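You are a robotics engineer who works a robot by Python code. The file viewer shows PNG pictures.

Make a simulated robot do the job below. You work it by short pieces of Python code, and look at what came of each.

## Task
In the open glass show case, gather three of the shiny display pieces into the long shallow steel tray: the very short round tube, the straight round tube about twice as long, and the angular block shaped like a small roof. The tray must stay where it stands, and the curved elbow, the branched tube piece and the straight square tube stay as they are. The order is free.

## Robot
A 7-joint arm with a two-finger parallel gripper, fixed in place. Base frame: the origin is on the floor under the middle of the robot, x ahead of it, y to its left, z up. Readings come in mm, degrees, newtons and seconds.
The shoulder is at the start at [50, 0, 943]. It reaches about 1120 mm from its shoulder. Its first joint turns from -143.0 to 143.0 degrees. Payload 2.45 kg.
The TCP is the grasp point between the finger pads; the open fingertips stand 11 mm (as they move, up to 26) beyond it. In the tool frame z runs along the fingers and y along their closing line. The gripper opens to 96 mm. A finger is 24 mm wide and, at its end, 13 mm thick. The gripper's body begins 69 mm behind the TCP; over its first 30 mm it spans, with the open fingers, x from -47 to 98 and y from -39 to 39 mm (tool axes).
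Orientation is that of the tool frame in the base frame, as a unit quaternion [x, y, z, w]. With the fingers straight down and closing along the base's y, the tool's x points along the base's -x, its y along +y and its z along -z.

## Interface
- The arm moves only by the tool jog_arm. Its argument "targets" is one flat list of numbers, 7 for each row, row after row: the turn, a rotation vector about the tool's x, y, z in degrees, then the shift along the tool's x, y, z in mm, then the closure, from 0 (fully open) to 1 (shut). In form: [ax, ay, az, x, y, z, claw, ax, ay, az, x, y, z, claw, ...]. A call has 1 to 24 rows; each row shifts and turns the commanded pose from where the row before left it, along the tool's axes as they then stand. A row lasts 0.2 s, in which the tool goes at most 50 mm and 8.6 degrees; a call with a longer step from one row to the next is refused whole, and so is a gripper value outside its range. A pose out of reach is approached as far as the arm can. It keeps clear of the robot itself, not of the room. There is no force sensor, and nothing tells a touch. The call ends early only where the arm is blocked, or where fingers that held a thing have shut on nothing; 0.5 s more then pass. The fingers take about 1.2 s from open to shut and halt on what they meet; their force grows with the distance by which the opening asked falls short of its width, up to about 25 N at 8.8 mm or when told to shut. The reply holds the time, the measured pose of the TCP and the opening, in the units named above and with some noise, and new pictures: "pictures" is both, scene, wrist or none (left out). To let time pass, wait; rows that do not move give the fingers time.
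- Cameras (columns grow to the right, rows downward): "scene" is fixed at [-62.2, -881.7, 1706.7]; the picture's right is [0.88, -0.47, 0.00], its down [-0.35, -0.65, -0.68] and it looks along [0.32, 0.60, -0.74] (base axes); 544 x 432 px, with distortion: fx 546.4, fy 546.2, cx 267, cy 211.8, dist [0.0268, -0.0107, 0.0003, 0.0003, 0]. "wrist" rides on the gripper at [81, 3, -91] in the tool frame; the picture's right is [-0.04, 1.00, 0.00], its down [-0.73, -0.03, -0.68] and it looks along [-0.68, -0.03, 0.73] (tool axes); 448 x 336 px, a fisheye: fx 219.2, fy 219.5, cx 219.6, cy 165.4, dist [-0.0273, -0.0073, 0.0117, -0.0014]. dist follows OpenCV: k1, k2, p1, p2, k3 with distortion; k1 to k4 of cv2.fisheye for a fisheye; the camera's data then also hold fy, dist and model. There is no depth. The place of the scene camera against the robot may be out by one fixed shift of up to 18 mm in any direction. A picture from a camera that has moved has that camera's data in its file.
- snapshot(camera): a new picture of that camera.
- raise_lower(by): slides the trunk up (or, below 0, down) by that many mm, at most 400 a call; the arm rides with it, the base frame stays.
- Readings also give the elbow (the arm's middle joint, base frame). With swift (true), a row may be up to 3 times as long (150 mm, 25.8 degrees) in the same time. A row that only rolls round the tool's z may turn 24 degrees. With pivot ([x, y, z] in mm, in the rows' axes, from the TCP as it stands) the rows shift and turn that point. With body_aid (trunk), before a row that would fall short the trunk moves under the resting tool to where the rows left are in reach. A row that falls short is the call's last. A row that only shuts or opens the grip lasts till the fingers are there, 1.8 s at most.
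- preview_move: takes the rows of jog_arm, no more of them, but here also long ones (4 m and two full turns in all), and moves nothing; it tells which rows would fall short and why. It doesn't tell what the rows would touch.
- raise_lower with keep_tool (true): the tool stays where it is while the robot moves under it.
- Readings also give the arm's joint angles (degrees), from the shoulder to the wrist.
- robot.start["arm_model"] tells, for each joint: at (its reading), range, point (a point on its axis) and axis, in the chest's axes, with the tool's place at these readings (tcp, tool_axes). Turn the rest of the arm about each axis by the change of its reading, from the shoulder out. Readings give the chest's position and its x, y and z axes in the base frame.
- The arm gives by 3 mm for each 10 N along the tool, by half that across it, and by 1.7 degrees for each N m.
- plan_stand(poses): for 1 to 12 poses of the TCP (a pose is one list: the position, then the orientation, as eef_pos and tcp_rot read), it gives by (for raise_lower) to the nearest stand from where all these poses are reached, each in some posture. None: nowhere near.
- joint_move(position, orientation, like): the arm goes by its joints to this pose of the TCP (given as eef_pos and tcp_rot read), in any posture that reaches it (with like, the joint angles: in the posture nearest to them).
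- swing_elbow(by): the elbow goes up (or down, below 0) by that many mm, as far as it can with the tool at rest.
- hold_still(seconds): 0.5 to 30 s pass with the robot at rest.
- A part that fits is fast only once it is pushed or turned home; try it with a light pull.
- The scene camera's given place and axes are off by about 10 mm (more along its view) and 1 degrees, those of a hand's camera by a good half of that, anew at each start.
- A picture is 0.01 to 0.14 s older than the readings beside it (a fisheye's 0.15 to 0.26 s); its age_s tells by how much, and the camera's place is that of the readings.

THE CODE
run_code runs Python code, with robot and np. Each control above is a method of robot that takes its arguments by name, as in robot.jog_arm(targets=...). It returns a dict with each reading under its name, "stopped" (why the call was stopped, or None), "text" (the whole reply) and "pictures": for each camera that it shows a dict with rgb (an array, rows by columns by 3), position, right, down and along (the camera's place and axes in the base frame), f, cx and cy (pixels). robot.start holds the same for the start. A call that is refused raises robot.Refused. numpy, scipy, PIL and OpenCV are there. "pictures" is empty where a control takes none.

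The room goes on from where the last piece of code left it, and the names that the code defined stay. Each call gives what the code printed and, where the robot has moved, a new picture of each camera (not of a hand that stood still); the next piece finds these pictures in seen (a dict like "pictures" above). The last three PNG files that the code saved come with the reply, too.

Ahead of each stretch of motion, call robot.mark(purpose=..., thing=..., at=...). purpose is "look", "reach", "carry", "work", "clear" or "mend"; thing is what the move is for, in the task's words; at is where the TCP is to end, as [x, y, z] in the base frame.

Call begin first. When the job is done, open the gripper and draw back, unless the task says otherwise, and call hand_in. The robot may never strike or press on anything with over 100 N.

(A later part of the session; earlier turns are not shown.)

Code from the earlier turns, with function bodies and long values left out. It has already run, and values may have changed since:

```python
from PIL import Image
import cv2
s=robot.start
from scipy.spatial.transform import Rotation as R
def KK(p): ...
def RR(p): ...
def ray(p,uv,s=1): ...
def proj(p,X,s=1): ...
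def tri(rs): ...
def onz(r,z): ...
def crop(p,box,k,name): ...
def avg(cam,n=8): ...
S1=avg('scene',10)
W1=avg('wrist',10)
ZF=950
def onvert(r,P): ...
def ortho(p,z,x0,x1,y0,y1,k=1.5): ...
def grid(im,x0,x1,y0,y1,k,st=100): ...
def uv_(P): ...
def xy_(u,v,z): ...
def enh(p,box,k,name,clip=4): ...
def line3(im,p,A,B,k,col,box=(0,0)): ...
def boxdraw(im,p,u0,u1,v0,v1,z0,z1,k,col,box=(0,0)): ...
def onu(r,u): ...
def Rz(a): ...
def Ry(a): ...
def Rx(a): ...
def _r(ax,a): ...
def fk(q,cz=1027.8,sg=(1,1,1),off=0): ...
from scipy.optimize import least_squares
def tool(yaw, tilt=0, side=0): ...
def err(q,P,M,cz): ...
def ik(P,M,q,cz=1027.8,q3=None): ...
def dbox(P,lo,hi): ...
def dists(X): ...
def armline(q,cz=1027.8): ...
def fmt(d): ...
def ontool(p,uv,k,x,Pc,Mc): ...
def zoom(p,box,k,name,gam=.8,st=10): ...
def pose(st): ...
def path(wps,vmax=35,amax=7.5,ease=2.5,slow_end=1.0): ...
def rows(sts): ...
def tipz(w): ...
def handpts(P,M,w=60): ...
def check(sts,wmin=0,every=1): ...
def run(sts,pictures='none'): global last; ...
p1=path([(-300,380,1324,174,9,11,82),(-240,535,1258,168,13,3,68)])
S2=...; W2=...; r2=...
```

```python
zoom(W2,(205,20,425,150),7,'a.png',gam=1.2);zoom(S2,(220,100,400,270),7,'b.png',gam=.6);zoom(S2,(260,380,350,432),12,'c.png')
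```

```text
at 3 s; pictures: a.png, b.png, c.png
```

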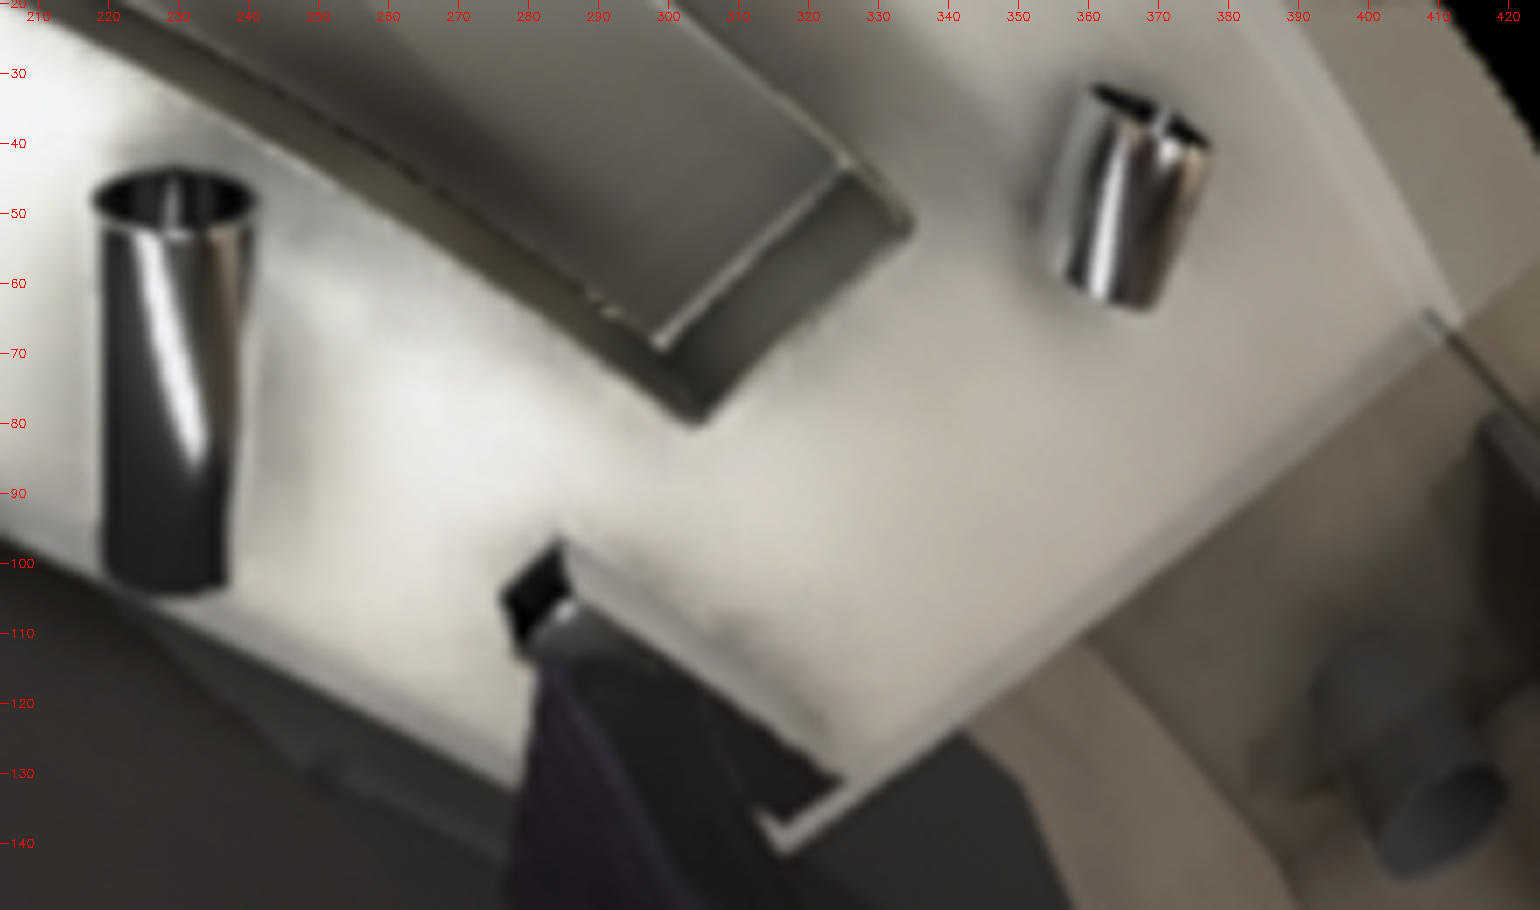

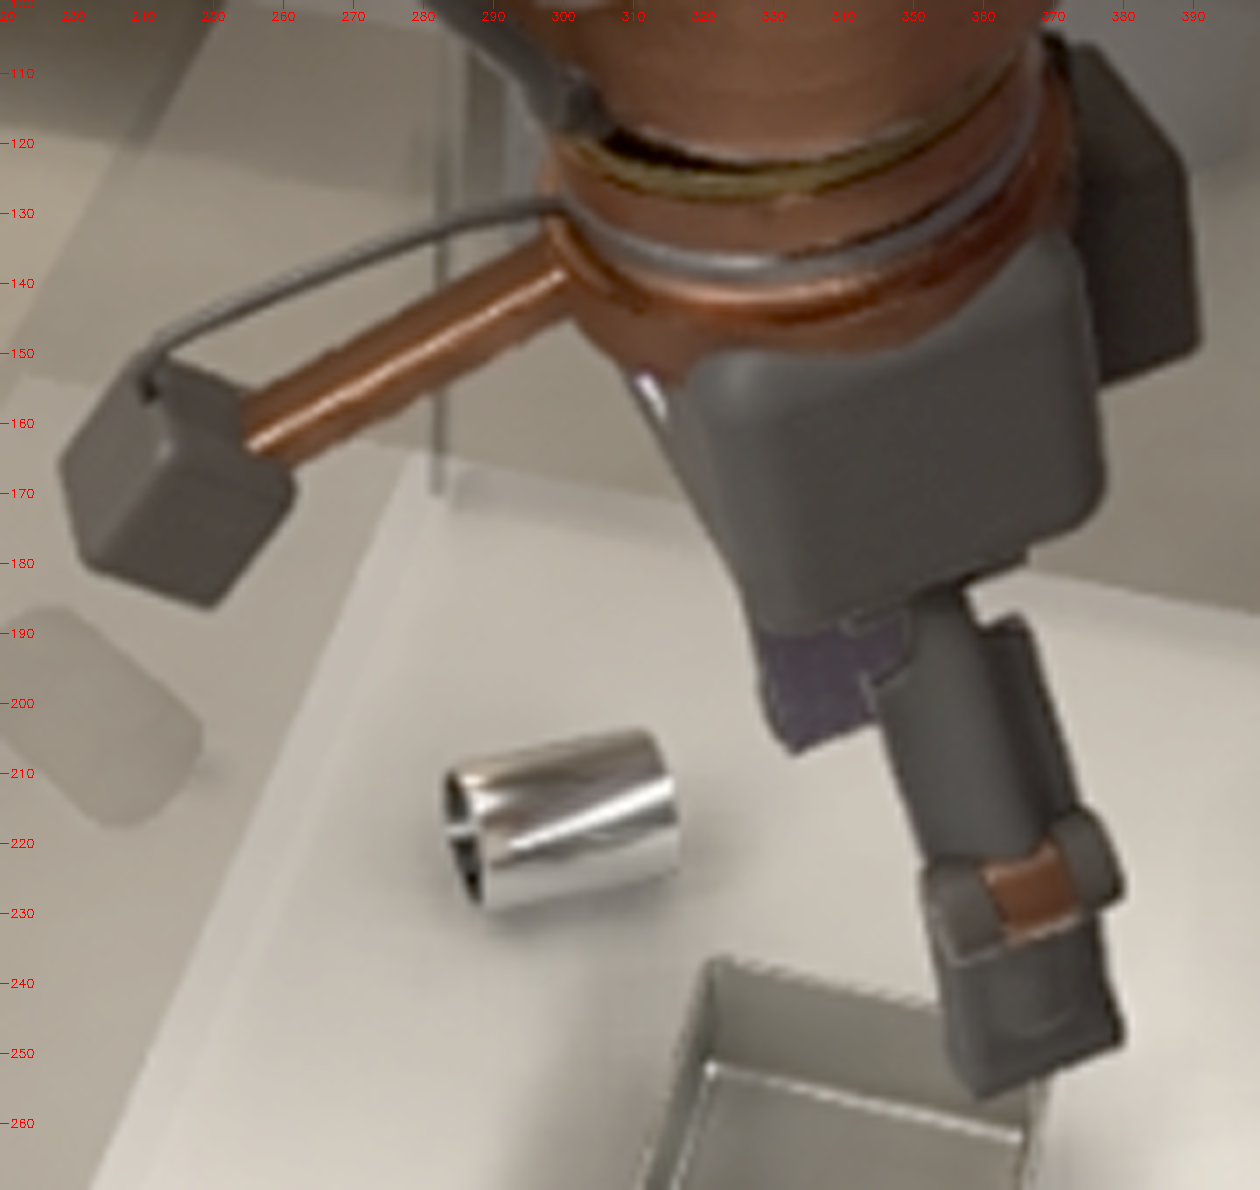

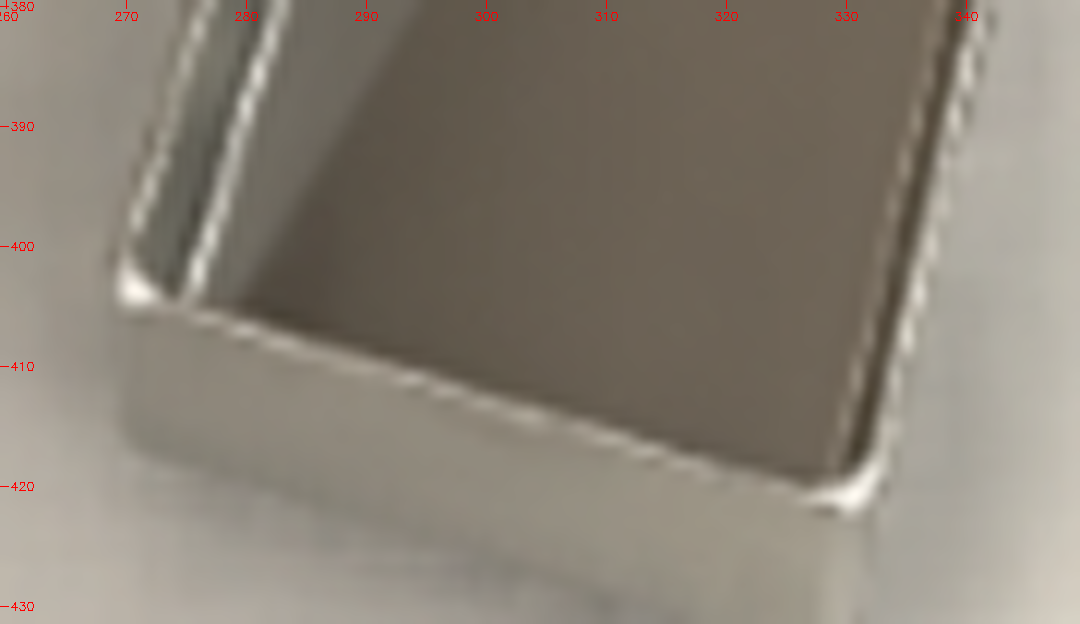

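```python
def tp(r): return np.array(r['eef_pos'],float),R.from_quat(r['tcp_rot']).as_matrix()
views={'W1':(W1,tp(s)),'W2':(W2,tp(r2))}
def t3(x,y): return ((x+.5)/3-.5,(y+.5)/3-.5)
obs={'FLt':dict(S=(320.6,236.4),W2=(335,52),W1=(224.1,197.1)),'FRt':dict(S=(370.3,246.8),W2=(303.7,80.5),W1=(205.5,209.2)),
'FLb':dict(S=(321,252.3),W2=(325.3,42.8)),'FRb':dict(S=(365.2,261.9),W2=(299,68.8),W1=(206.2,199.9)),
'post':dict(S=(282,170.2),W2=(408.3,64.2),W1=(291.4,193.1)),'plinth':dict(S=(279,164.3),W2=(413.5,66.5),W1=(296.4,193.4)),
'longN':dict(S=(374,328.3),W2=(229.5,48.2),W1=(162.4,189.2)),'shortN':dict(S=(286,219.3),W2=(368.8,36.3),W1=(251.8,185.6)),
'sqN':dict(S=(419,258),W2=(281.3,104.8),W1=(195.5,216.6)),'bpost':dict(S=(464.5,206),W1=(217.4,236.4)),'bin':dict(S=(388.5,67.5),W2=(410.7,137)),
'NLb':dict(S=(270,416.5),W1=(135.6,130.9)),'A':dict(S=(215,338.5),W1=(189.1,121.4)),'B':dict(S=(221.5,352),W1=(178.1,121.4)),'C':dict(S=(248,306.5),W1=(188.4,155.9)),'D':dict(S=(254.5,321),W1=(177.1,155.2)),
'nbpost':dict(W1=(40.5,137),W2=(29,29.5))}
fing={'W1':(95.8,[t3(385,392),t3(420,485),t3(298,580),t3(355,662),t3(937,375),t3(912,470),t3(1042,555),t3(990,645)]),
'W2':(67.3,[t3(478,357),t3(499,452),t3(408,513),t3(447,613),t3(850,343),t3(832,440),t3(927,498),t3(889,602)])}
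sfing=[('W2',(12,-1,10,-1),(359.5,256)),('W2',(-12,-1,10,-1),(380,249)),('W2',(11.5,1,0,0),(333,207))]
floorpts=['post','plinth','bpost','NLb','nbpost']
def corr(p,d):
    q=dict(p);M=RR(p);U,_,Vt=np.linalg.svd(M);M=U@Vt
    q['position']=np.array(p['position'])+M@d[:3];M=M@R.from_rotvec(np.radians(d[3:])).as_matrix()
    q['right'],q['down'],q['along']=M.T;return q
def bundle(usef=1,verbose=True):
    names=list(obs);X0=[tri([ray(S1 if v=='S' else views[v][0],uv) for v,uv in obs[n].items()])[0] for n in names]
    vn=list(views);nv=len(vn)
    def unpack(x):
        C={'S':corr(S1,x[:6])}
        for i,v in enumerate(vn): C[v]=corr(corr(views[v][0],x[6:12]),x[16+6*i:22+6*i])
        return C,dict(zip(names,x[16+6*nv:].reshape(-1,3)))
    def f(x,show=False):
        C,X=unpack(x);res=[x[:3]/[12,12,18],x[3:6]/.8,x[6:9]/[5,5,9],x[9:12]/.5,[(x[12]-42)/5,(x[13]-11.5)/1,x[15]/2],x[16:16+6*nv]/np.tile([.7,.7,.7,.1,.1,.1],nv)]
        for n in names:
            for v,uv in obs[n].items():
                e=proj(C[v],X[n])[0]-uv;res.append(e/.7)
                if show and np.abs(e).max()>1: print('res',n,v,e)
        res.append([(X[n][2]-x[14])/1.5 for n in floorpts])
        for v,(w,px) in fing.items():
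            P,M=views[v][1];t=tipz(w)+(x[15] if w<90 else 0)
            L=np.array([(sx*x[13],sy*w/2,t-k*x[12]) for sy in(-1,1) for k in(0,1) for sx in(1,-1)])
            e=proj(corr(views[v][0],x[6:12]),P+L@M.T)-px;res.append(usef*e.ravel()/2)
            if show: print(v,e.ravel())
        for v,(a,sy,o,dz),px in sfing:
            P,M=views[v][1];w=wid[v];e=proj(C['S'],P+M@[a,sy*(w/2+o),tipz(w)+x[15]+dz])[0]-px;res.append(e/1.5)
            if show: print('sf',e)
        return np.concatenate([np.ravel(a) for a in res])
    x0=np.r_[np.zeros(12),42,11.5,950,0,np.zeros(6*nv),np.ravel(X0)]
    r=least_squares(f,x0,loss='soft_l1',f_scale=2);x=r.x;sd=np.sqrt(np.diag(np.linalg.inv(r.jac.T@r.jac)))
    C,X=unpack(x);print('cost',r.cost,'scene',x[:6],'wrist',x[6:12],'misc',x[12:16],'sd',sd[:16])
    if verbose:
        f(x,True)
        for n in names: print(n,X[n],uv_(X[n]))
    return x,C,X
wid={'W1':95.8,'W2':67.3}
bundle(0,False);xb,C,X=bundle()
```

```text
cost 10.212289831278282 scene [-6.   2.3 18.6  0.7 -0.4  0.1] wrist [-1.6  0.2  9.9  0.1  0.7 -0. ] misc [ 42.   11.5 960.1  -0.4] sd [4.8 4.2 5.6 0.4 0.5 0.3 4.1 3.4 4.2 0.3 0.3 0.2 5.  1.  7.  2. ]
cost 19.529420662716973 scene [-11.5   2.4  25.7   0.7   0.3  -0.2] wrist [-1.4  1.5 18.   0.1  0.6 -0. ] misc [ 41.7  10.8 957.3  -0.9] sd [4.1 3.4 4.  0.3 0.3 0.3 0.6 0.7 0.8 0.2 0.2 0.2 0.8 0.3 2.9 0.6]
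W1 [ 1.5  0.3 -0.   0.1  1.  -1.7  1.3  1.7  1.2  0.4  1.4  0.2 -1.1 -0.4
 -1.2  1.5]
W2 [-1.6 -1.2 -1.5 -1.8  0.2  0.8  1.   0.8 -0.6 -0.7  0.6 -1.3 -2.2  0.6
 -0.9  0.2]
sf [-1.4 -0.2]
sf [-0.6 -1.3]
sf [-0.4  0.6]
FLt [ 297.2 -387.   999.7] [-63.5 483.8 999.7]
FRt [ 355.8 -443.6  998.2] [-62.1 565.3 998.2]
FLb [ 297.2 -392.3  964.4] [-67.3 487.5 964.4]
FRb [ 351.9 -443.6  962.7] [-64.8 562.6 962.7]
post [ 343.9 -173.7  956.9] [120.3 366.1 956.9]
plinth [ 347.8 -155.3  956.9] [136.1 355.7 956.9]
longN [ 280.6 -562.2  981. ] [-199.2  595.9  981. ]
shortN [ 275.9 -308.9  977.4] [-23.3 413.6 977.4]
sqN [ 429.  -485.2  973.5] [-39.7 646.4 973.5]
bpost [ 593.8 -418.6  957.5] [123.9 715.9 957.5]
bin [1619.3  965.8  187.4] [1828.   462.1  187.4]
NLb [  87.9 -596.9  957.9] [-359.9  484.3  957.9]
A [  69.1 -459.8  967.9] [-276.3  374.   967.9]
B [  68.1 -484.4  967.8] [-294.4  390.7  967.8]
C [ 123.5 -463.5 1019.7] [-240.4  415.  1019.7]
D [ 121.  -488.7 1018.6] [-260.   431.1 1018.6]
nbpost [  73.1 -939.4  957.3] [-612.5  716.   957.3]
at 3 s; pictures: none, as the robot has not moved
```

```python
def cyl_res(c,p,sil=(),e0=(),e1=()):
    # c: x,y,z,yaw,L,r
    a=np.array([np.cos(np.radians(c[3])),np.sin(np.radians(c[3])),0]);O=np.array(c[:3]);out=[]
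    for uv in sil:
        o,d=ray(p,uv);n=np.cross(d,a);n/=np.linalg.norm(n);out.append((abs((O-o)@n)-c[5])*p['f']/np.linalg.norm(O-o))
    for sg,E in((-1,e0),(1,e1)):
        if len(E):
            px=proj(p,ring(c,sg,200))
            for uv in E:
                i=np.linalg.norm(px-uv,axis=1).argmin();t=px[(i+1)%200]-px[i-1];t/=np.linalg.norm(t);e=uv-px[i];out.append(t[0]*e[1]-t[1]*e[0])
    return np.array(out)
def ring(c,sg,n=40):
    a=np.array([np.cos(np.radians(c[3])),np.sin(np.radians(c[3])),0]);b=np.cross([0,0,1],a);t=np.linspace(0,2*np.pi,n,endpoint=False)[:,None]
    return np.array(c[:3])+sg*a*c[4]/2+c[5]*(np.cos(t)*b+np.sin(t)*[0,0,1])
def endc(c,sg): return ring(c,sg).mean(0)
LO={'S':dict(sil=[(375,314.2),(405,306.8),(438,298.6),(381,342.2),(410,334.6),(440,326.7)],e1=[(445,304),(448,311),(449.5,319)],c0=(374,328.3)),
    'W2':dict(sil=[(218.8,55),(219.1,80),(219,98),(240.8,53),(238.6,80),(237.3,100)],e1=[(228,104.6),(234,104.2)],c0=(229.5,48.2))}
SH={'S':dict(sil=[(286,208.8),(309,203.4),(290,229.6),(314,224.7)],e1=[(314.5,208),(316.5,216)],c0=(286,219.3)),
    'W2':dict(sil=[(377,44),(370.5,61.5),(359,35),(353,53)],e1=[(361,62),(366,63.8)],c0=(368.8,36.3)),'W1':dict(c0=(251.8,185.6))}
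def fitcyl(O,c0,zf):
    def f(c):
        res=[[(c[2]-c[5]-zf)/2]]
        for v,o in O.items():
            res.append(cyl_res(c,C[v],o.get('sil',()),o.get('e0',()),o.get('e1',())))
            if 'c0' in o: res.append(proj(C[v],endc(c,-1))[0]-o['c0'])
        return np.concatenate(res)
    r=least_squares(f,c0,diff_step=1e-4);print(r.x,uv_(r.x[:3]),np.abs(r.fun).max());return r.x
def report():
    global cl,cs,ZF
    ZF=xb[14]
    cl=fitcyl(LO,[335,-575,978,-12,115,20],ZF);cs=fitcyl(SH,[302,-315,976,-14,54,19],ZF)
    zt=(X['FLt'][2]+X['FRt'][2])/2
    for uv in[(320.6,236.4),(370.3,246.8),(269.8,404.3),(331.5,421.8),(318.8,242),(270,398),(370.7,252),(335.6,405)]: print('tray',uv_(onz(ray(C['S'],uv),zt)))
    ue=uv_(X['post'])[0]
    for uv in[(1415,170),(1505,0),(1550,203),(857,103)]: print(uv,onu(ray(C['S'],uv,3),ue))
    z=onu(ray(C['S'],(857,103),3),ue)[2]
    for uv in[(520,710),(230,1240),(1408,312),(1393,520),(1388,650)]: print(uv,uv_(onz(ray(C['S'],uv,3),z)))
report()
P,M=tp(r2)
im=zoom(S2,(200,0,420,270),5,None,gam=.6)
for q in proj(C['S'],np.vstack([handpts(P,M,67),fk(r2['joint angles'])[0][-5:],P+M@[81,3,-91]]),5)-[1000,0]: cv2.circle(im,tuple(int(a) for a in q),3,(0,255,0),-1)
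cv2.circle(im,tuple(int(a) for a in proj(C['S'],C['W2']['position'],5)[0]-[1000,0]),4,(255,0,0),-1)
Image.fromarray(im).save('a.png')
```

```text
[ 335.4 -574.7  979.2  -13.4  110.6   19.5] [-169.2  643.5  979.2] 1.6822258181531096
[ 301.  -313.6  976.3  -12.3   50.1   18.8] [ -8.9 434.6 976.3] 0.5158165739535548
tray [-62.7 482.9 999. ]
tray [-60.8 565.3 999. ]
tray [-361.7  483.6  999. ]
tray [-360.8  564.8  999. ]
tray [-75.4 482.8 999. ]
tray [-353.5  481.5  999. ]
tray [-71.5 567.7 999. ]
tray [-337.8  565.3  999. ]
(1415, 170) [ 120.3  647.  1257. ]
(1505, 0) [ 120.3  662.  1344.6]
(1550, 203) [ 120.3  711.9 1250.3]
(857, 103) [ 120.3  364.  1247.1]
(520, 710) [-322.4  362.9 1247.1]
(230, 1240) [-520.2  363.9 1247.1]
(1408, 312) [  13.5  651.3 1247.1]
(1393, 520) [-130.7  652.1 1247.1]
(1388, 650) [-203.2  654.  1247.1]
at 3 s; pictures: a.png
```

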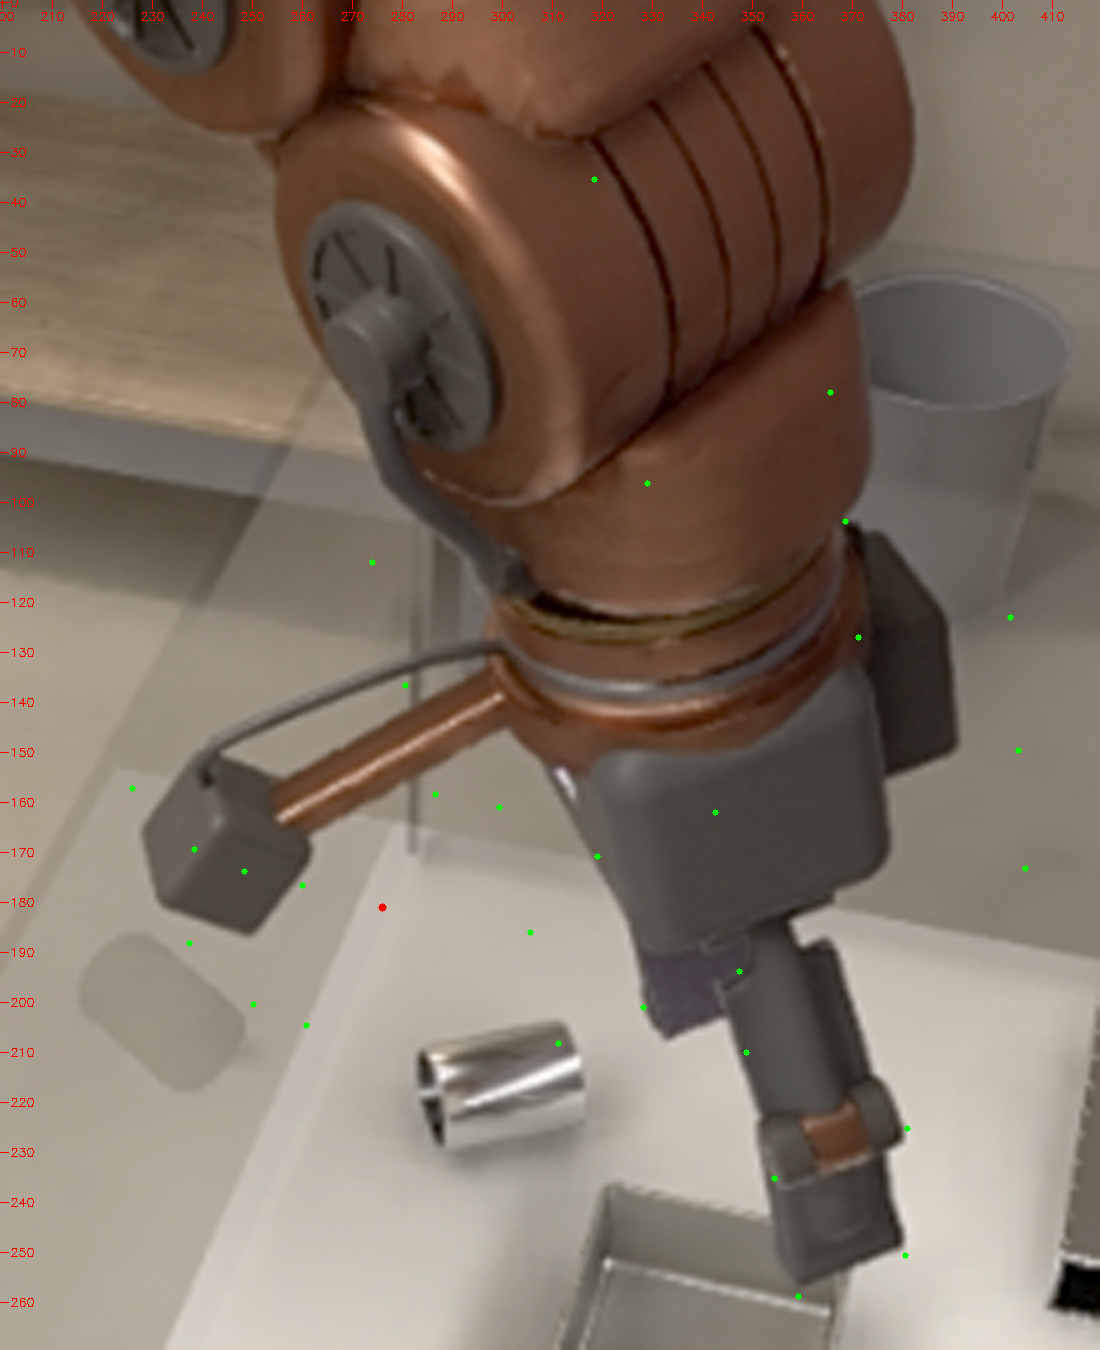

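```python
VF,VB,VL,UE,ZT=371,709,645,116,1255
def gst(c,yaw,tilt,back,w,side=0):
    M=tool(yaw,tilt,side);return np.r_[uv_(np.array(c[:3])-back*M[:,2]),yaw,tilt,side,w]
g=gst(cl,166.8,22,13,64);pre=gst(cl,166.8,22,13+60,64)
check(path([gst(cl,166.8,21,13+150,64),pre,g]),every=2)
p2=path([gst(cl,166.8,21,13+150,64),pre])
if robot.preview_move(targets=rows(p2))['text'].startswith('every'):
    robot.mark(purpose='reach',thing='straight round tube about twice as long',at=[float(a) for a in pose(g)[0]])
    r3=run(p2)
    S3=avg('scene',6);W3=avg('wrist',6)
    zoom(S3,(250,150,500,400),5,'a.png',gam=.6);zoom(W3,(0,0,448,336),3,'b.png',st=20)
```

```text
0 [-237  539 1251  168   14    3   68] [ 84  10  -2   9  16  34 -64] e0 hand strip 67 arm lid 143
2 [-221  563 1205  167   18    1   66] [ 82  10  -2  12  19  31 -65] e0 hand lid 47 arm lid 115
4 [-203  589 1145  167   21    0   64] [ 80  11  -2  15  23  26 -67] e0 hand strip 24 arm strip 86
6 [-190  610 1081  167   22    0   64] [ 78  12  -2  17  25  23 -70] e0 hand strip 28 arm strip 84
8 [-178  630 1019  167   22    0   64] [ 76  13  -3  18  27  20 -72] e0 hand back 39 arm strip 86
10 [-172  639  991  167   22    0   64] [ 75  14  -3  18  28  18 -72] e0 hand back 29 arm strip 89
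every row is in reach
clock: 5.8
eef_pos: [308.7, -569.4, 1045.7]
tcp_rot: [0.112, 0.975, -0.02, 0.189]
width: 64.2
joint angles: [78.3, 12.5, -3.3, 17.7, 27.4, 21.1, -71.3]
elbow: [156.0, -351.7, 1383.2]
joints allow a turn about the tool's z of: [240.0, -110.0]
trunk travel left (down, up): [-603.0, 37.0]
chest position: [0.2, 0.8, 1027.6]
chest axes: [[1.0, 0.0, 0.0], [0.0, 1.0, 0.0001], [0.0, -0.0001, 1.0]]
pos err [-0.  -0.9 -1.2] rot err [-0.2  0.1 -0.1]
arm front:116 back:119 strip:85 lid:90 end:255
at 6 s; pictures: scene, wrist, a.png, b.png
```

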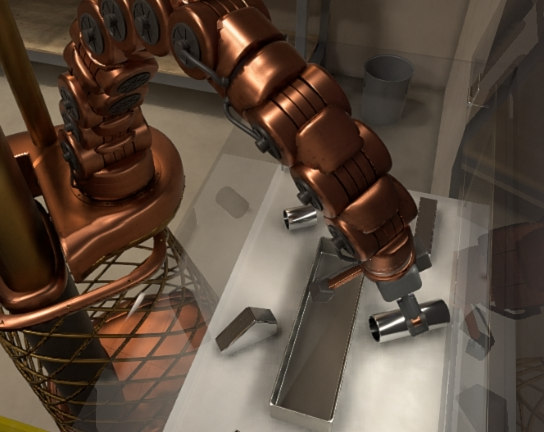

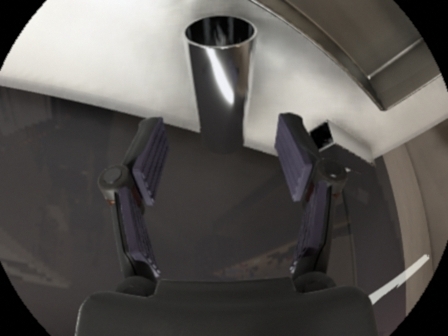

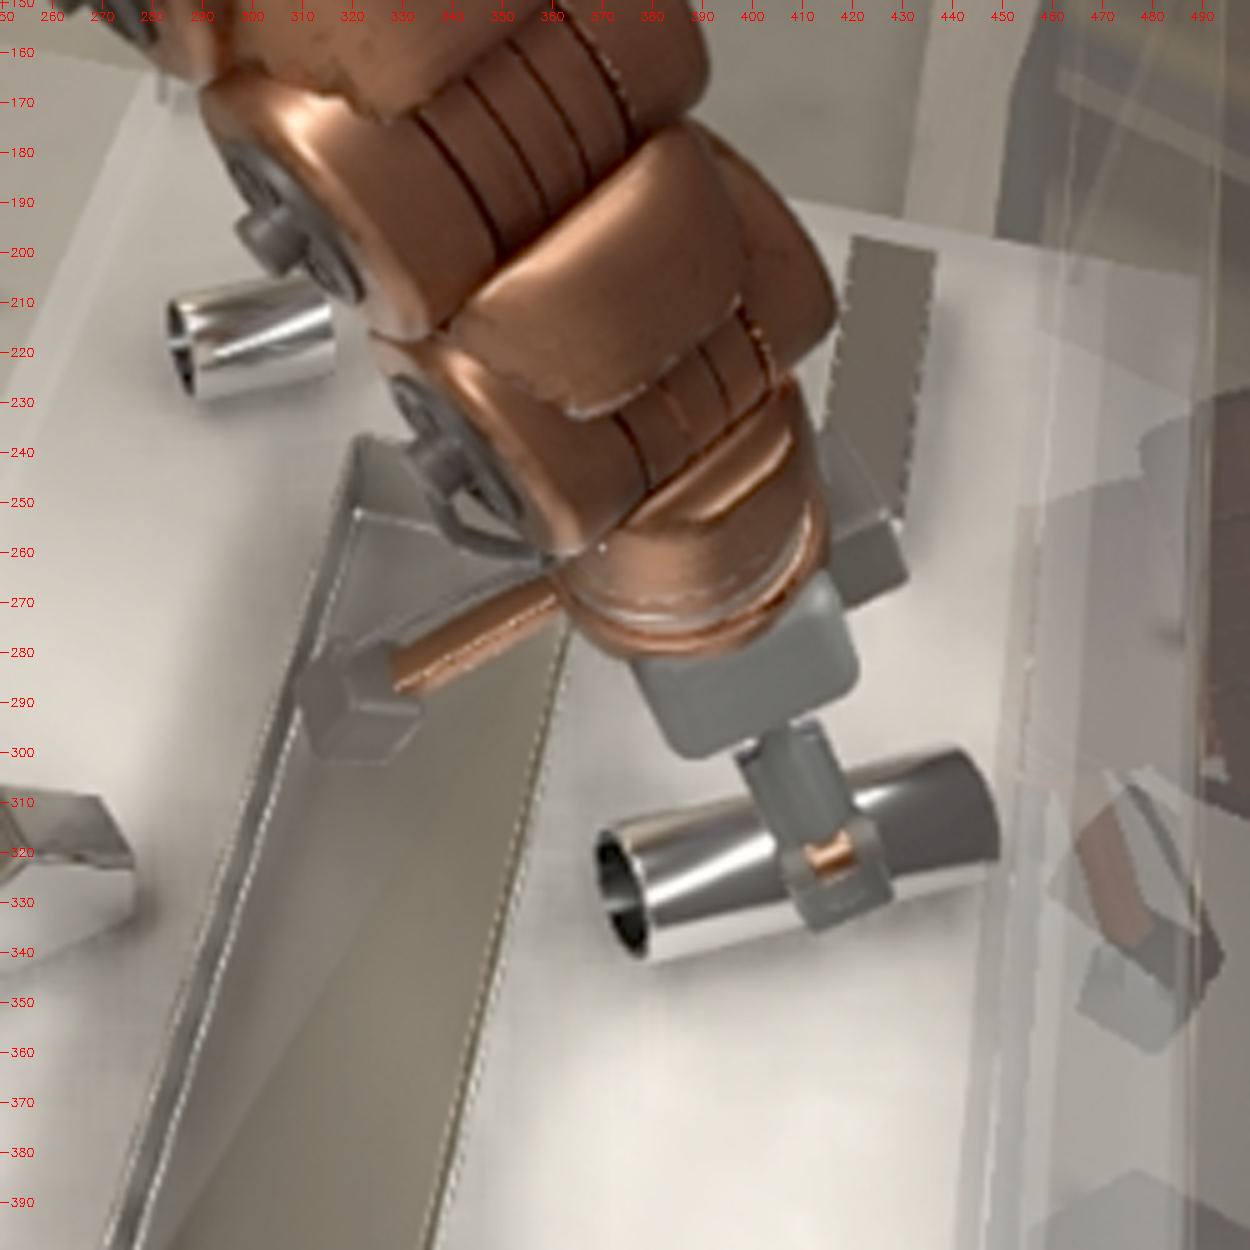

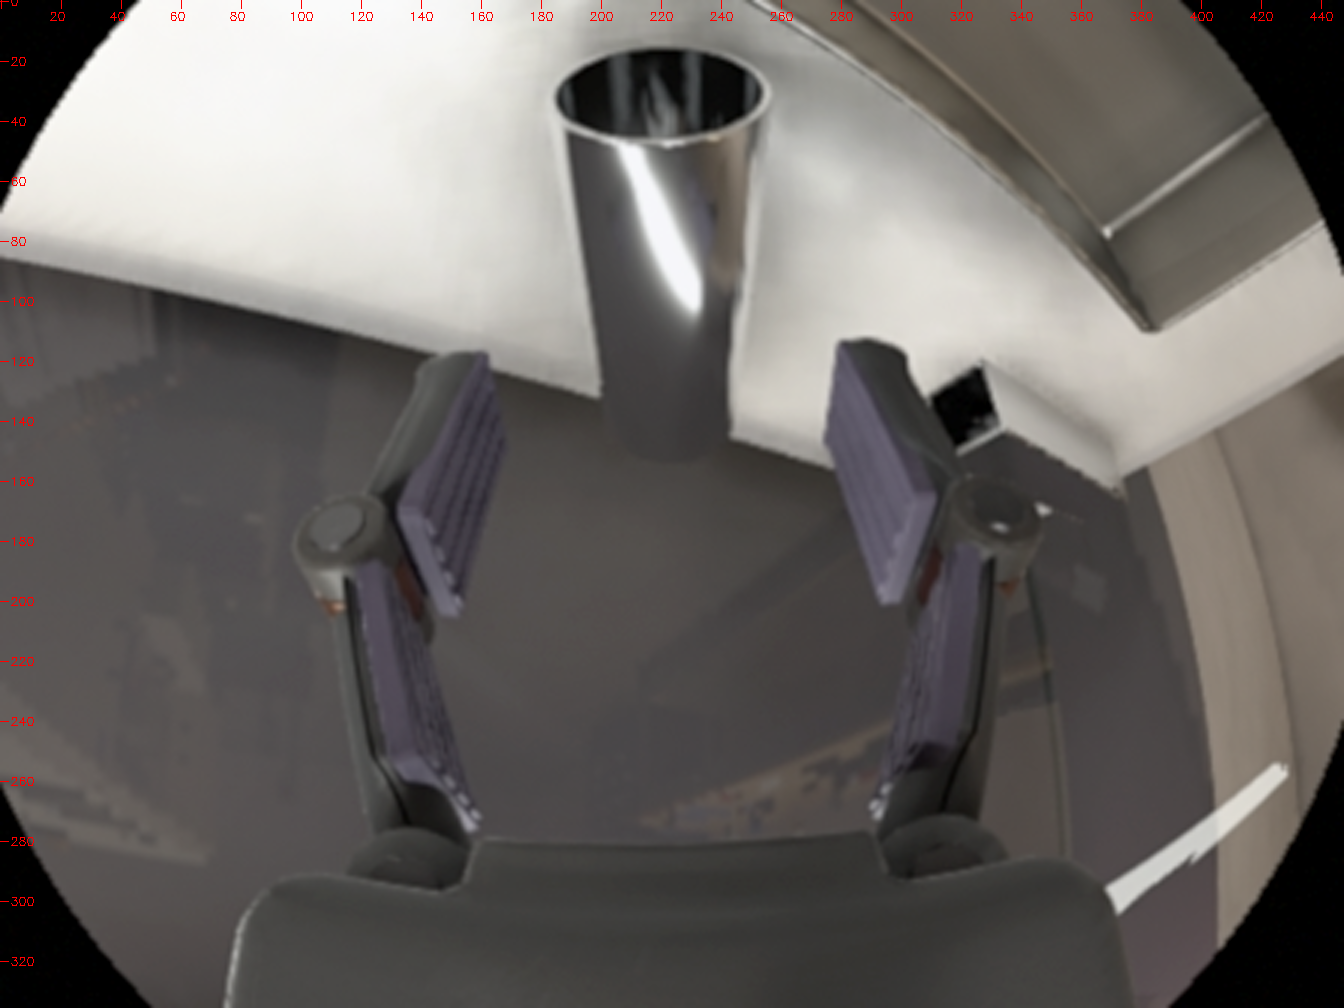

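```python
views['W3']=(W3,tp(r3));wid['W3']=64.2
obs['longN']['W3']=t3(662,96);obs['FRt']['W3']=t3(1151,335);obs['FRb']['W3']=t3(1107,233);obs['sqN']['W3']=t3(966,406)
fing['W3']=(64.2,[t3(486,353),t3(508,443),t3(420,508),t3(460,612),t3(840,343),t3(824,437),t3(917,495),t3(879,602)])
def t5(x,y): return (250+(x+.5)/5-.5,150+(y+.5)/5-.5)
sfing+=[('W3',(12,-1,10,-1),t5(815,934)),('W3',(-12,-1,10,-1),t5(893,898))]
xb,C,X=bundle()
LO['W3']=dict(sil=[t3(556,120),t3(580,270),t3(598,375),t3(768,120),t3(747,290),t3(733,410)],e0=[t3(553,97),t3(771,93),t3(662,146),t3(662,45)],e1=[t3(665,462)],c0=t3(662,96))
report()
im=zoom(W3,(0,0,448,336),3,None,st=20)
for sg in(-1,1): cv2.polylines(im,[proj(C['W3'],ring(cl,sg),3).round().astype(np.int32)],True,(0,255,0),1)
Image.fromarray(im).save('a.png')
```

```text
cost 32.51297290196476 scene [-8.9  3.4 29.3  0.8  0.1 -0.1] wrist [-1.7  1.5 17.4  0.1  0.8 -0. ] misc [ 41.9  10.9 958.9  -1.7] sd [3.1 2.9 3.4 0.2 0.2 0.2 0.4 0.6 0.8 0.2 0.2 0.2 0.7 0.3 2.4 0.6]
res longN W1 [0.2 1.1]
W1 [ 1.7  0.4  0.1  0.3  1.4 -1.4  1.7  2.   0.5  0.6  0.7  0.5 -1.7 -0.2
 -1.9  1.8]
W2 [-1.8 -0.2 -1.7 -0.6 -0.   2.7  0.9  2.7 -0.7  0.4  0.4 -0.1 -2.   2.5
 -1.   2. ]
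W3 [-0.1 -2.4 -0.8 -0.9  1.2 -0.8  1.  -1.5  0.5 -2.7  1.3 -2.1 -1.9 -1.2
 -0.1 -2. ]
sf [-1.  -0.1]
sf [ 0.  -1.2]
sf [-0.1  0.5]
sf [-3.3 -0.5]
sf [-2.6 -0.4]
FLt [ 295.9 -385.8 1001.1] [ -63.6  482.1 1001.1]
FRt [ 354.  -442.5 1000.4] [ -62.6  563.2 1000.4]
FLb [ 295.1 -391.8  967.5] [-68.4 485.7 967.5]
FRb [ 350.  -442.1  964.6] [-65.1 560.1 964.6]
post [ 342.2 -172.5  958.5] [120.  364.  958.5]
plinth [ 346.1 -154.1  958.6] [135.8 353.7 958.6]
longN [ 279.5 -560.9  984.4] [-199.   594.3  984.4]
shortN [ 274.6 -307.8  979. ] [-23.5 411.8 979. ]
sqN [ 428.1 -482.7  973.2] [-38.7 644.  973.2]
bpost [ 590.5 -416.5  959.1] [123.  712.1 959.1]
bin [1591.2  949.8  209.2] [1796.8  453.5  209.2]
NLb [  88.  -595.1  959.5] [-358.6  483.   959.5]
A [  69.  -458.5  969.3] [-275.4  373.   969.3]
B [  68.1 -483.   969.3] [-293.4  389.7  969.3]
C [ 123.3 -462.2 1020.8] [-239.7  414.  1020.8]
D [ 120.8 -487.3 1019.8] [-259.2  430.  1019.8]
nbpost [  73.8 -936.4  958.7] [-610.   714.3  958.7]
[ 332.4 -573.5  983.1  -13.4  109.1   20.1] [-170.5  640.5  983.1] 2.069578407692916
[ 299.6 -312.5  977.9  -12.3   50.    18.7] [ -9.2 432.8 977.9] 0.5369944594142857
tray [ -63.   481.1 1000.8]
tray [ -61.2  563.  1000.8]
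tray [-360.5  482.6 1000.8]
tray [-359.5  563.2 1000.8]
tray [ -75.7  481.  1000.8]
tray [-352.3  480.5 1000.8]
tray [ -71.8  565.4 1000.8]
tray [-336.7  563.7 1000.8]
(1415, 170) [ 120.   645.  1256.3]
(1505, 0) [ 120.   660.3 1343.4]
(1550, 203) [ 120.   709.6 1249.4]
(857, 103) [ 120.   363.1 1247.3]
(520, 710) [-321.6  363.3 1247.3]
(230, 1240) [-518.4  364.8 1247.3]
(1408, 312) [  12.2  649.3 1247.3]
(1393, 520) [-131.3  650.4 1247.3]
(1388, 650) [-203.3  652.4 1247.3]
at 6 s; pictures: a.png
```

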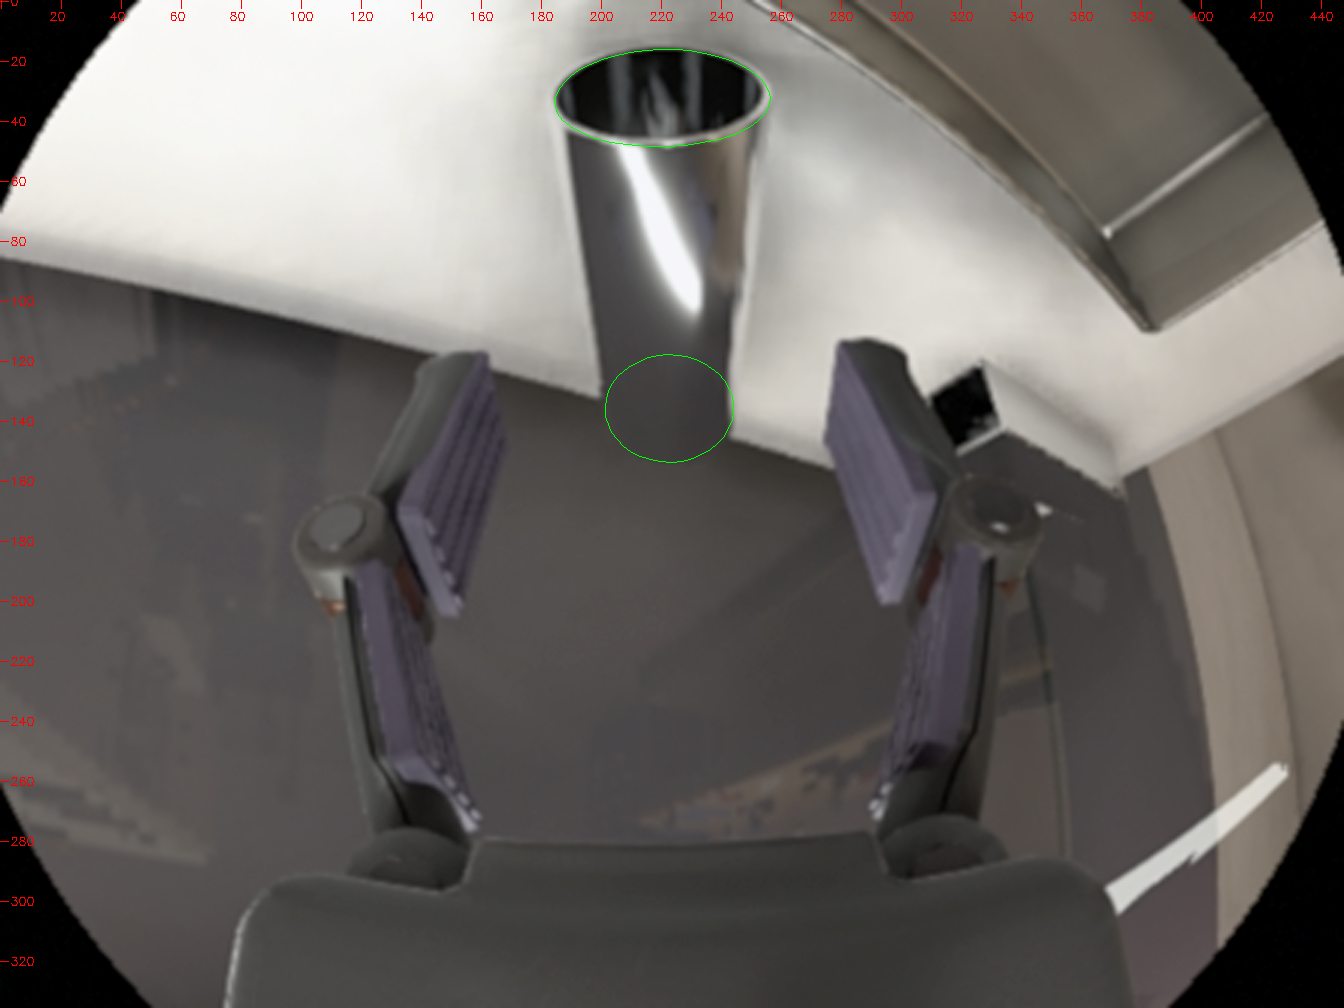

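```python
g=gst([332.6,-573.0,982.7],166.7,22,14,64)
p=path([g],vmax=22,ease=2)
gc=g.copy();gc[6]=24
r4=run(np.vstack([p,gc]))
S4=avg('scene',4);W4=avg('wrist',4)
zoom(S4,(300,200,500,400),5,'a.png',gam=.6)
im=zoom(W4,(0,0,448,336),3,None,st=20)
for sg in(-1,1): cv2.polylines(im,[proj(corr(W4,xb[6:12]),ring(cl,sg),3).round().astype(np.int32)],True,(0,255,0),1)
Image.fromarray(im).save('b.png')
for uv in[(276,333),(223,356.5),(250,345.5)]: print(onz(ray(C['S'],uv),ZF))
```

```text
clock: 8.0
eef_pos: [326.4, -572.6, 995.6]
tcp_rot: [0.112, 0.976, -0.019, 0.188]
width: 41.6
joint angles: [75.7, 13.8, -2.8, 18.4, 27.8, 18.7, -72.4]
elbow: [171.0, -365.3, 1353.9]
joints allow a turn about the tool's z of: [240.0, -110.0]
trunk travel left (down, up): [-603.0, 37.0]
chest position: [0.2, 0.8, 1027.6]
chest axes: [[1.0, 0.0, 0.0], [0.0, 1.0, 0.0001], [0.0, -0.0001, 1.0]]
pos err [-1.1 -0.8 -0.1] rot err [-0.4  0.2 -0.1]
arm front:93 back:103 strip:88 lid:96 end:241
[ 156.2 -487.1  958.9]
[  69.4 -484.7  958.9]
[ 112.1 -487.3  958.9]
at 8 s; pictures: scene, wrist, a.png, b.png
```

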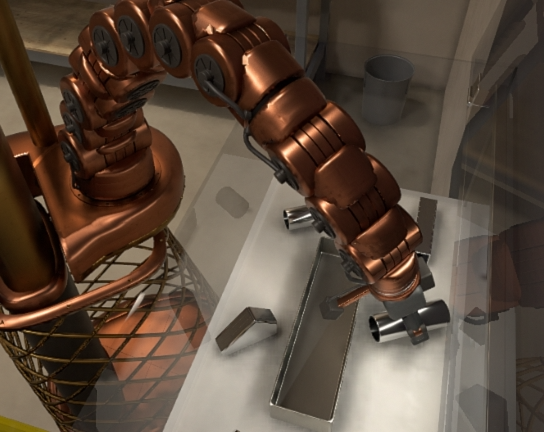

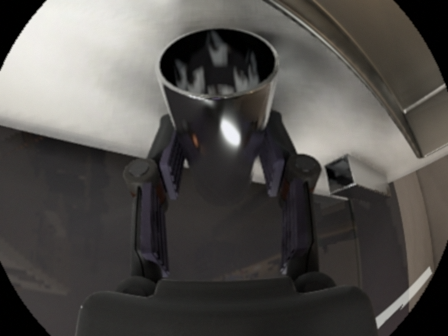

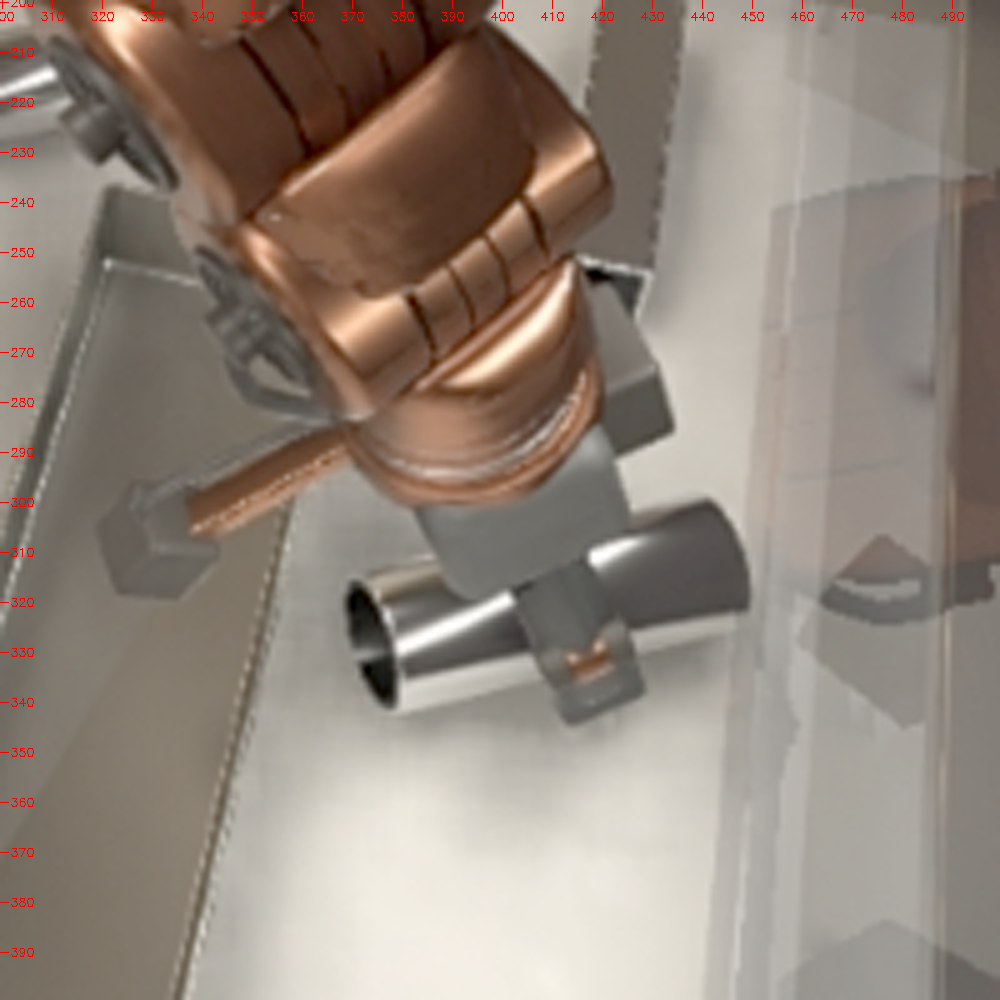

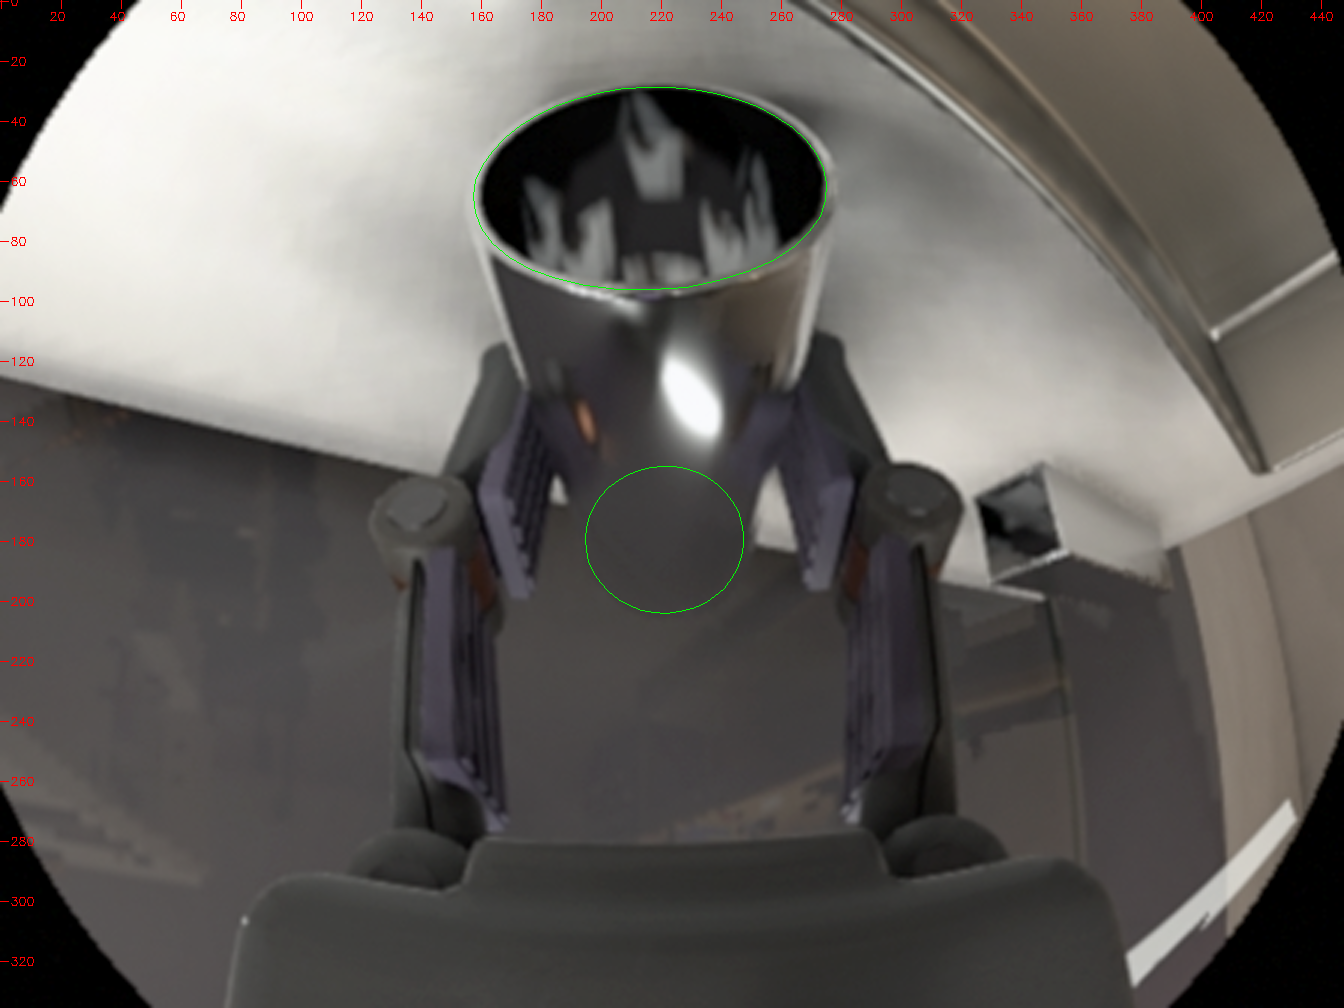

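```python
hov=gst(xy_(-193,523,982.7+52),45,22,14,24)
p=path([(-178,622,1045,163,21,0,24),(-188,565,1072,110,16,0,24),hov],amax=8.2)
check(p)
```

```text
0 [-174  634 1004  166   22    0   24] [ 76  14  -3  18  28  19 -72] e0 hand back 40 arm strip 87
1 [-176  629 1025  165   22    0   24] [ 76  13  -3  18  27  20 -70] e0 hand back 44 arm strip 84
2 [-179  617 1050  161   21    0   24] [ 77  12  -4  18  26  20 -64] e0 hand strip 54 arm strip 87
3 [-182  605 1058  153   19    0   24] [ 78  11  -5  19  26  20 -56] e0 hand strip 51 arm strip 95
4 [-184  596 1063  145   18    0   24] [ 79  10  -6  20  26  19 -48] e0 hand strip 54 arm strip 101
5 [-185  589 1067  137   18    0   24] [ 79   9  -8  20  26  19 -40] e0 hand strip 61 arm strip 106
6 [-187  581 1069  130   17    0   24] [ 80   9  -9  21  27  19 -31] e0 hand strip 62 arm strip 110
7 [-187  575 1071  122   16    0   24] [ 81   8 -11  21  27  19 -23] e0 hand strip 62 arm strip 114
8 [-188  568 1072  114   16    0   24] [ 81   8 -12  21  28  19 -15] e0 hand strip 62 arm strip 117
9 [-188  562 1072  106   16    0   24] [ 82   8 -14  21  28  18  -6] e0 hand strip 64 arm strip 121
10 [-188  556 1071   98   16    0   24] [ 82   7 -15  22  29  18   2] e0 hand front 66 arm strip 125
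11 [-188  550 1070   90   17    0   24] [ 82   7 -17  22  29  19  11] e0 hand front 69 arm front 127
12 [-188  544 1068   83   17    0   24] [ 83   7 -18  22  30  19  19] e0 hand strip 74 arm front 126
13 [-188  539 1066   75   18    0   24] [ 83   7 -20  22  30  19  28] e0 hand strip 78 arm front 125
14 [-188  534 1062   67   19    0   24] [ 83   6 -21  22  30  19  37] e0 hand strip 83 arm front 123
15 [-188  530 1058   59   20    0   24] [ 84   6 -23  21  30  20  46] e0 hand strip 89 arm front 119
16 [-188  526 1053   52   21    0   24] [ 85   7 -24  21  29  21  55] e0 hand strip 94 arm front 114
17 [-188  524 1049   47   22    0   24] [ 85   7 -25  20  29  21  61] e0 hand strip 98 arm front 110
18 [-188  523 1048   45   22    0   24] [ 85   7 -25  20  28  21  64] e0 hand strip 99 arm front 109
every row is in reach
at 8 s; pictures: scene, wrist
```

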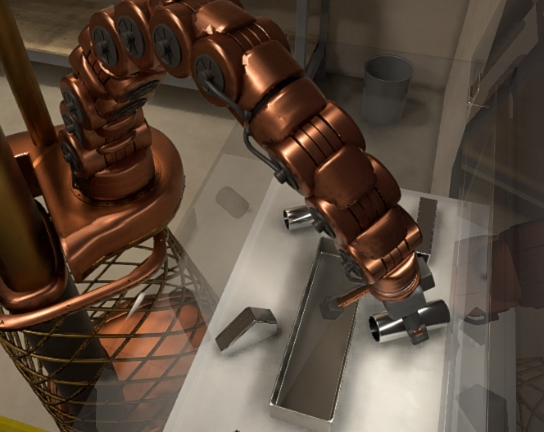

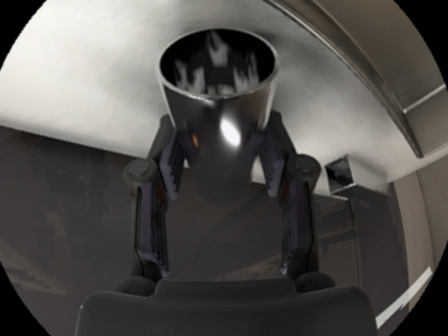

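```python
p=path([(-178,624,1048,163,22,0,24),(-188,565,1068,110,21,0,24),hov],amax=8.2)
check(p,every=4)
robot.mark(purpose='carry',thing='straight round tube about twice as long',at=[float(a) for a in xy_(-188,523,1000)])
r5=run(p)
S5=avg('scene',5);W5=avg('wrist',5)
zoom(S5,(240,200,440,432),5,'a.png',gam=.6)
im=zoom(W5,(0,0,448,336),3,None,st=20)
boxdraw(im,corr(W5,xb[6:12]),-361,-61,481,564.5,960,1001,3,(0,255,0))
Image.fromarray(im).save('b.png');zoom(W5,(120,0,330,140),7,'c.png')
```

```text
0 [-174  634 1004  166   22    0   24] [ 76  14  -3  18  28  19 -72] e0 hand back 39 arm strip 87
4 [-184  599 1062  145   22    0   24] [ 78  10  -6  21  29  18 -52] e0 hand strip 59 arm strip 107
8 [-188  569 1068  114   21    0   24] [ 80   7 -12  23  32  16 -20] e0 hand front 61 arm front 112
12 [-188  544 1065   83   21    0   24] [ 82   6 -20  23  34  17  17] e0 hand front 71 arm front 112
16 [-188  526 1052   52   22    0   24] [ 85   6 -26  21  31  20  55] e0 hand strip 95 arm front 110
18 [-188  523 1048   45   22    0   24] [ 86   7 -26  20  30  22  63] e0 hand strip 99 arm front 107
every row is in reach
clock: 12.3
eef_pos: [236.5, -503.2, 1047.4]
tcp_rot: [0.907, 0.376, -0.178, 0.071]
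width: 41.6
joint angles: [90.9, 6.0, -29.8, 19.3, 37.0, 22.5, 61.2]
elbow: [277.2, -219.0, 1361.1]
joints allow a turn about the tool's z of: [110.0, -270.0]
trunk travel left (down, up): [-603.0, 37.0]
chest position: [0.2, 0.8, 1027.5]
chest axes: [[1.0, 0.0, 0.0], [0.0, 1.0, 0.0001], [0.0, -0.0001, 1.0]]
pos err [-0.6 -0.6 -0.3] rot err [ 0.3 -0.1 -0.1]
arm front:99 back:186 strip:122 lid:122 end:131
at 12 s; pictures: scene, wrist, a.png, b.png, c.png
```

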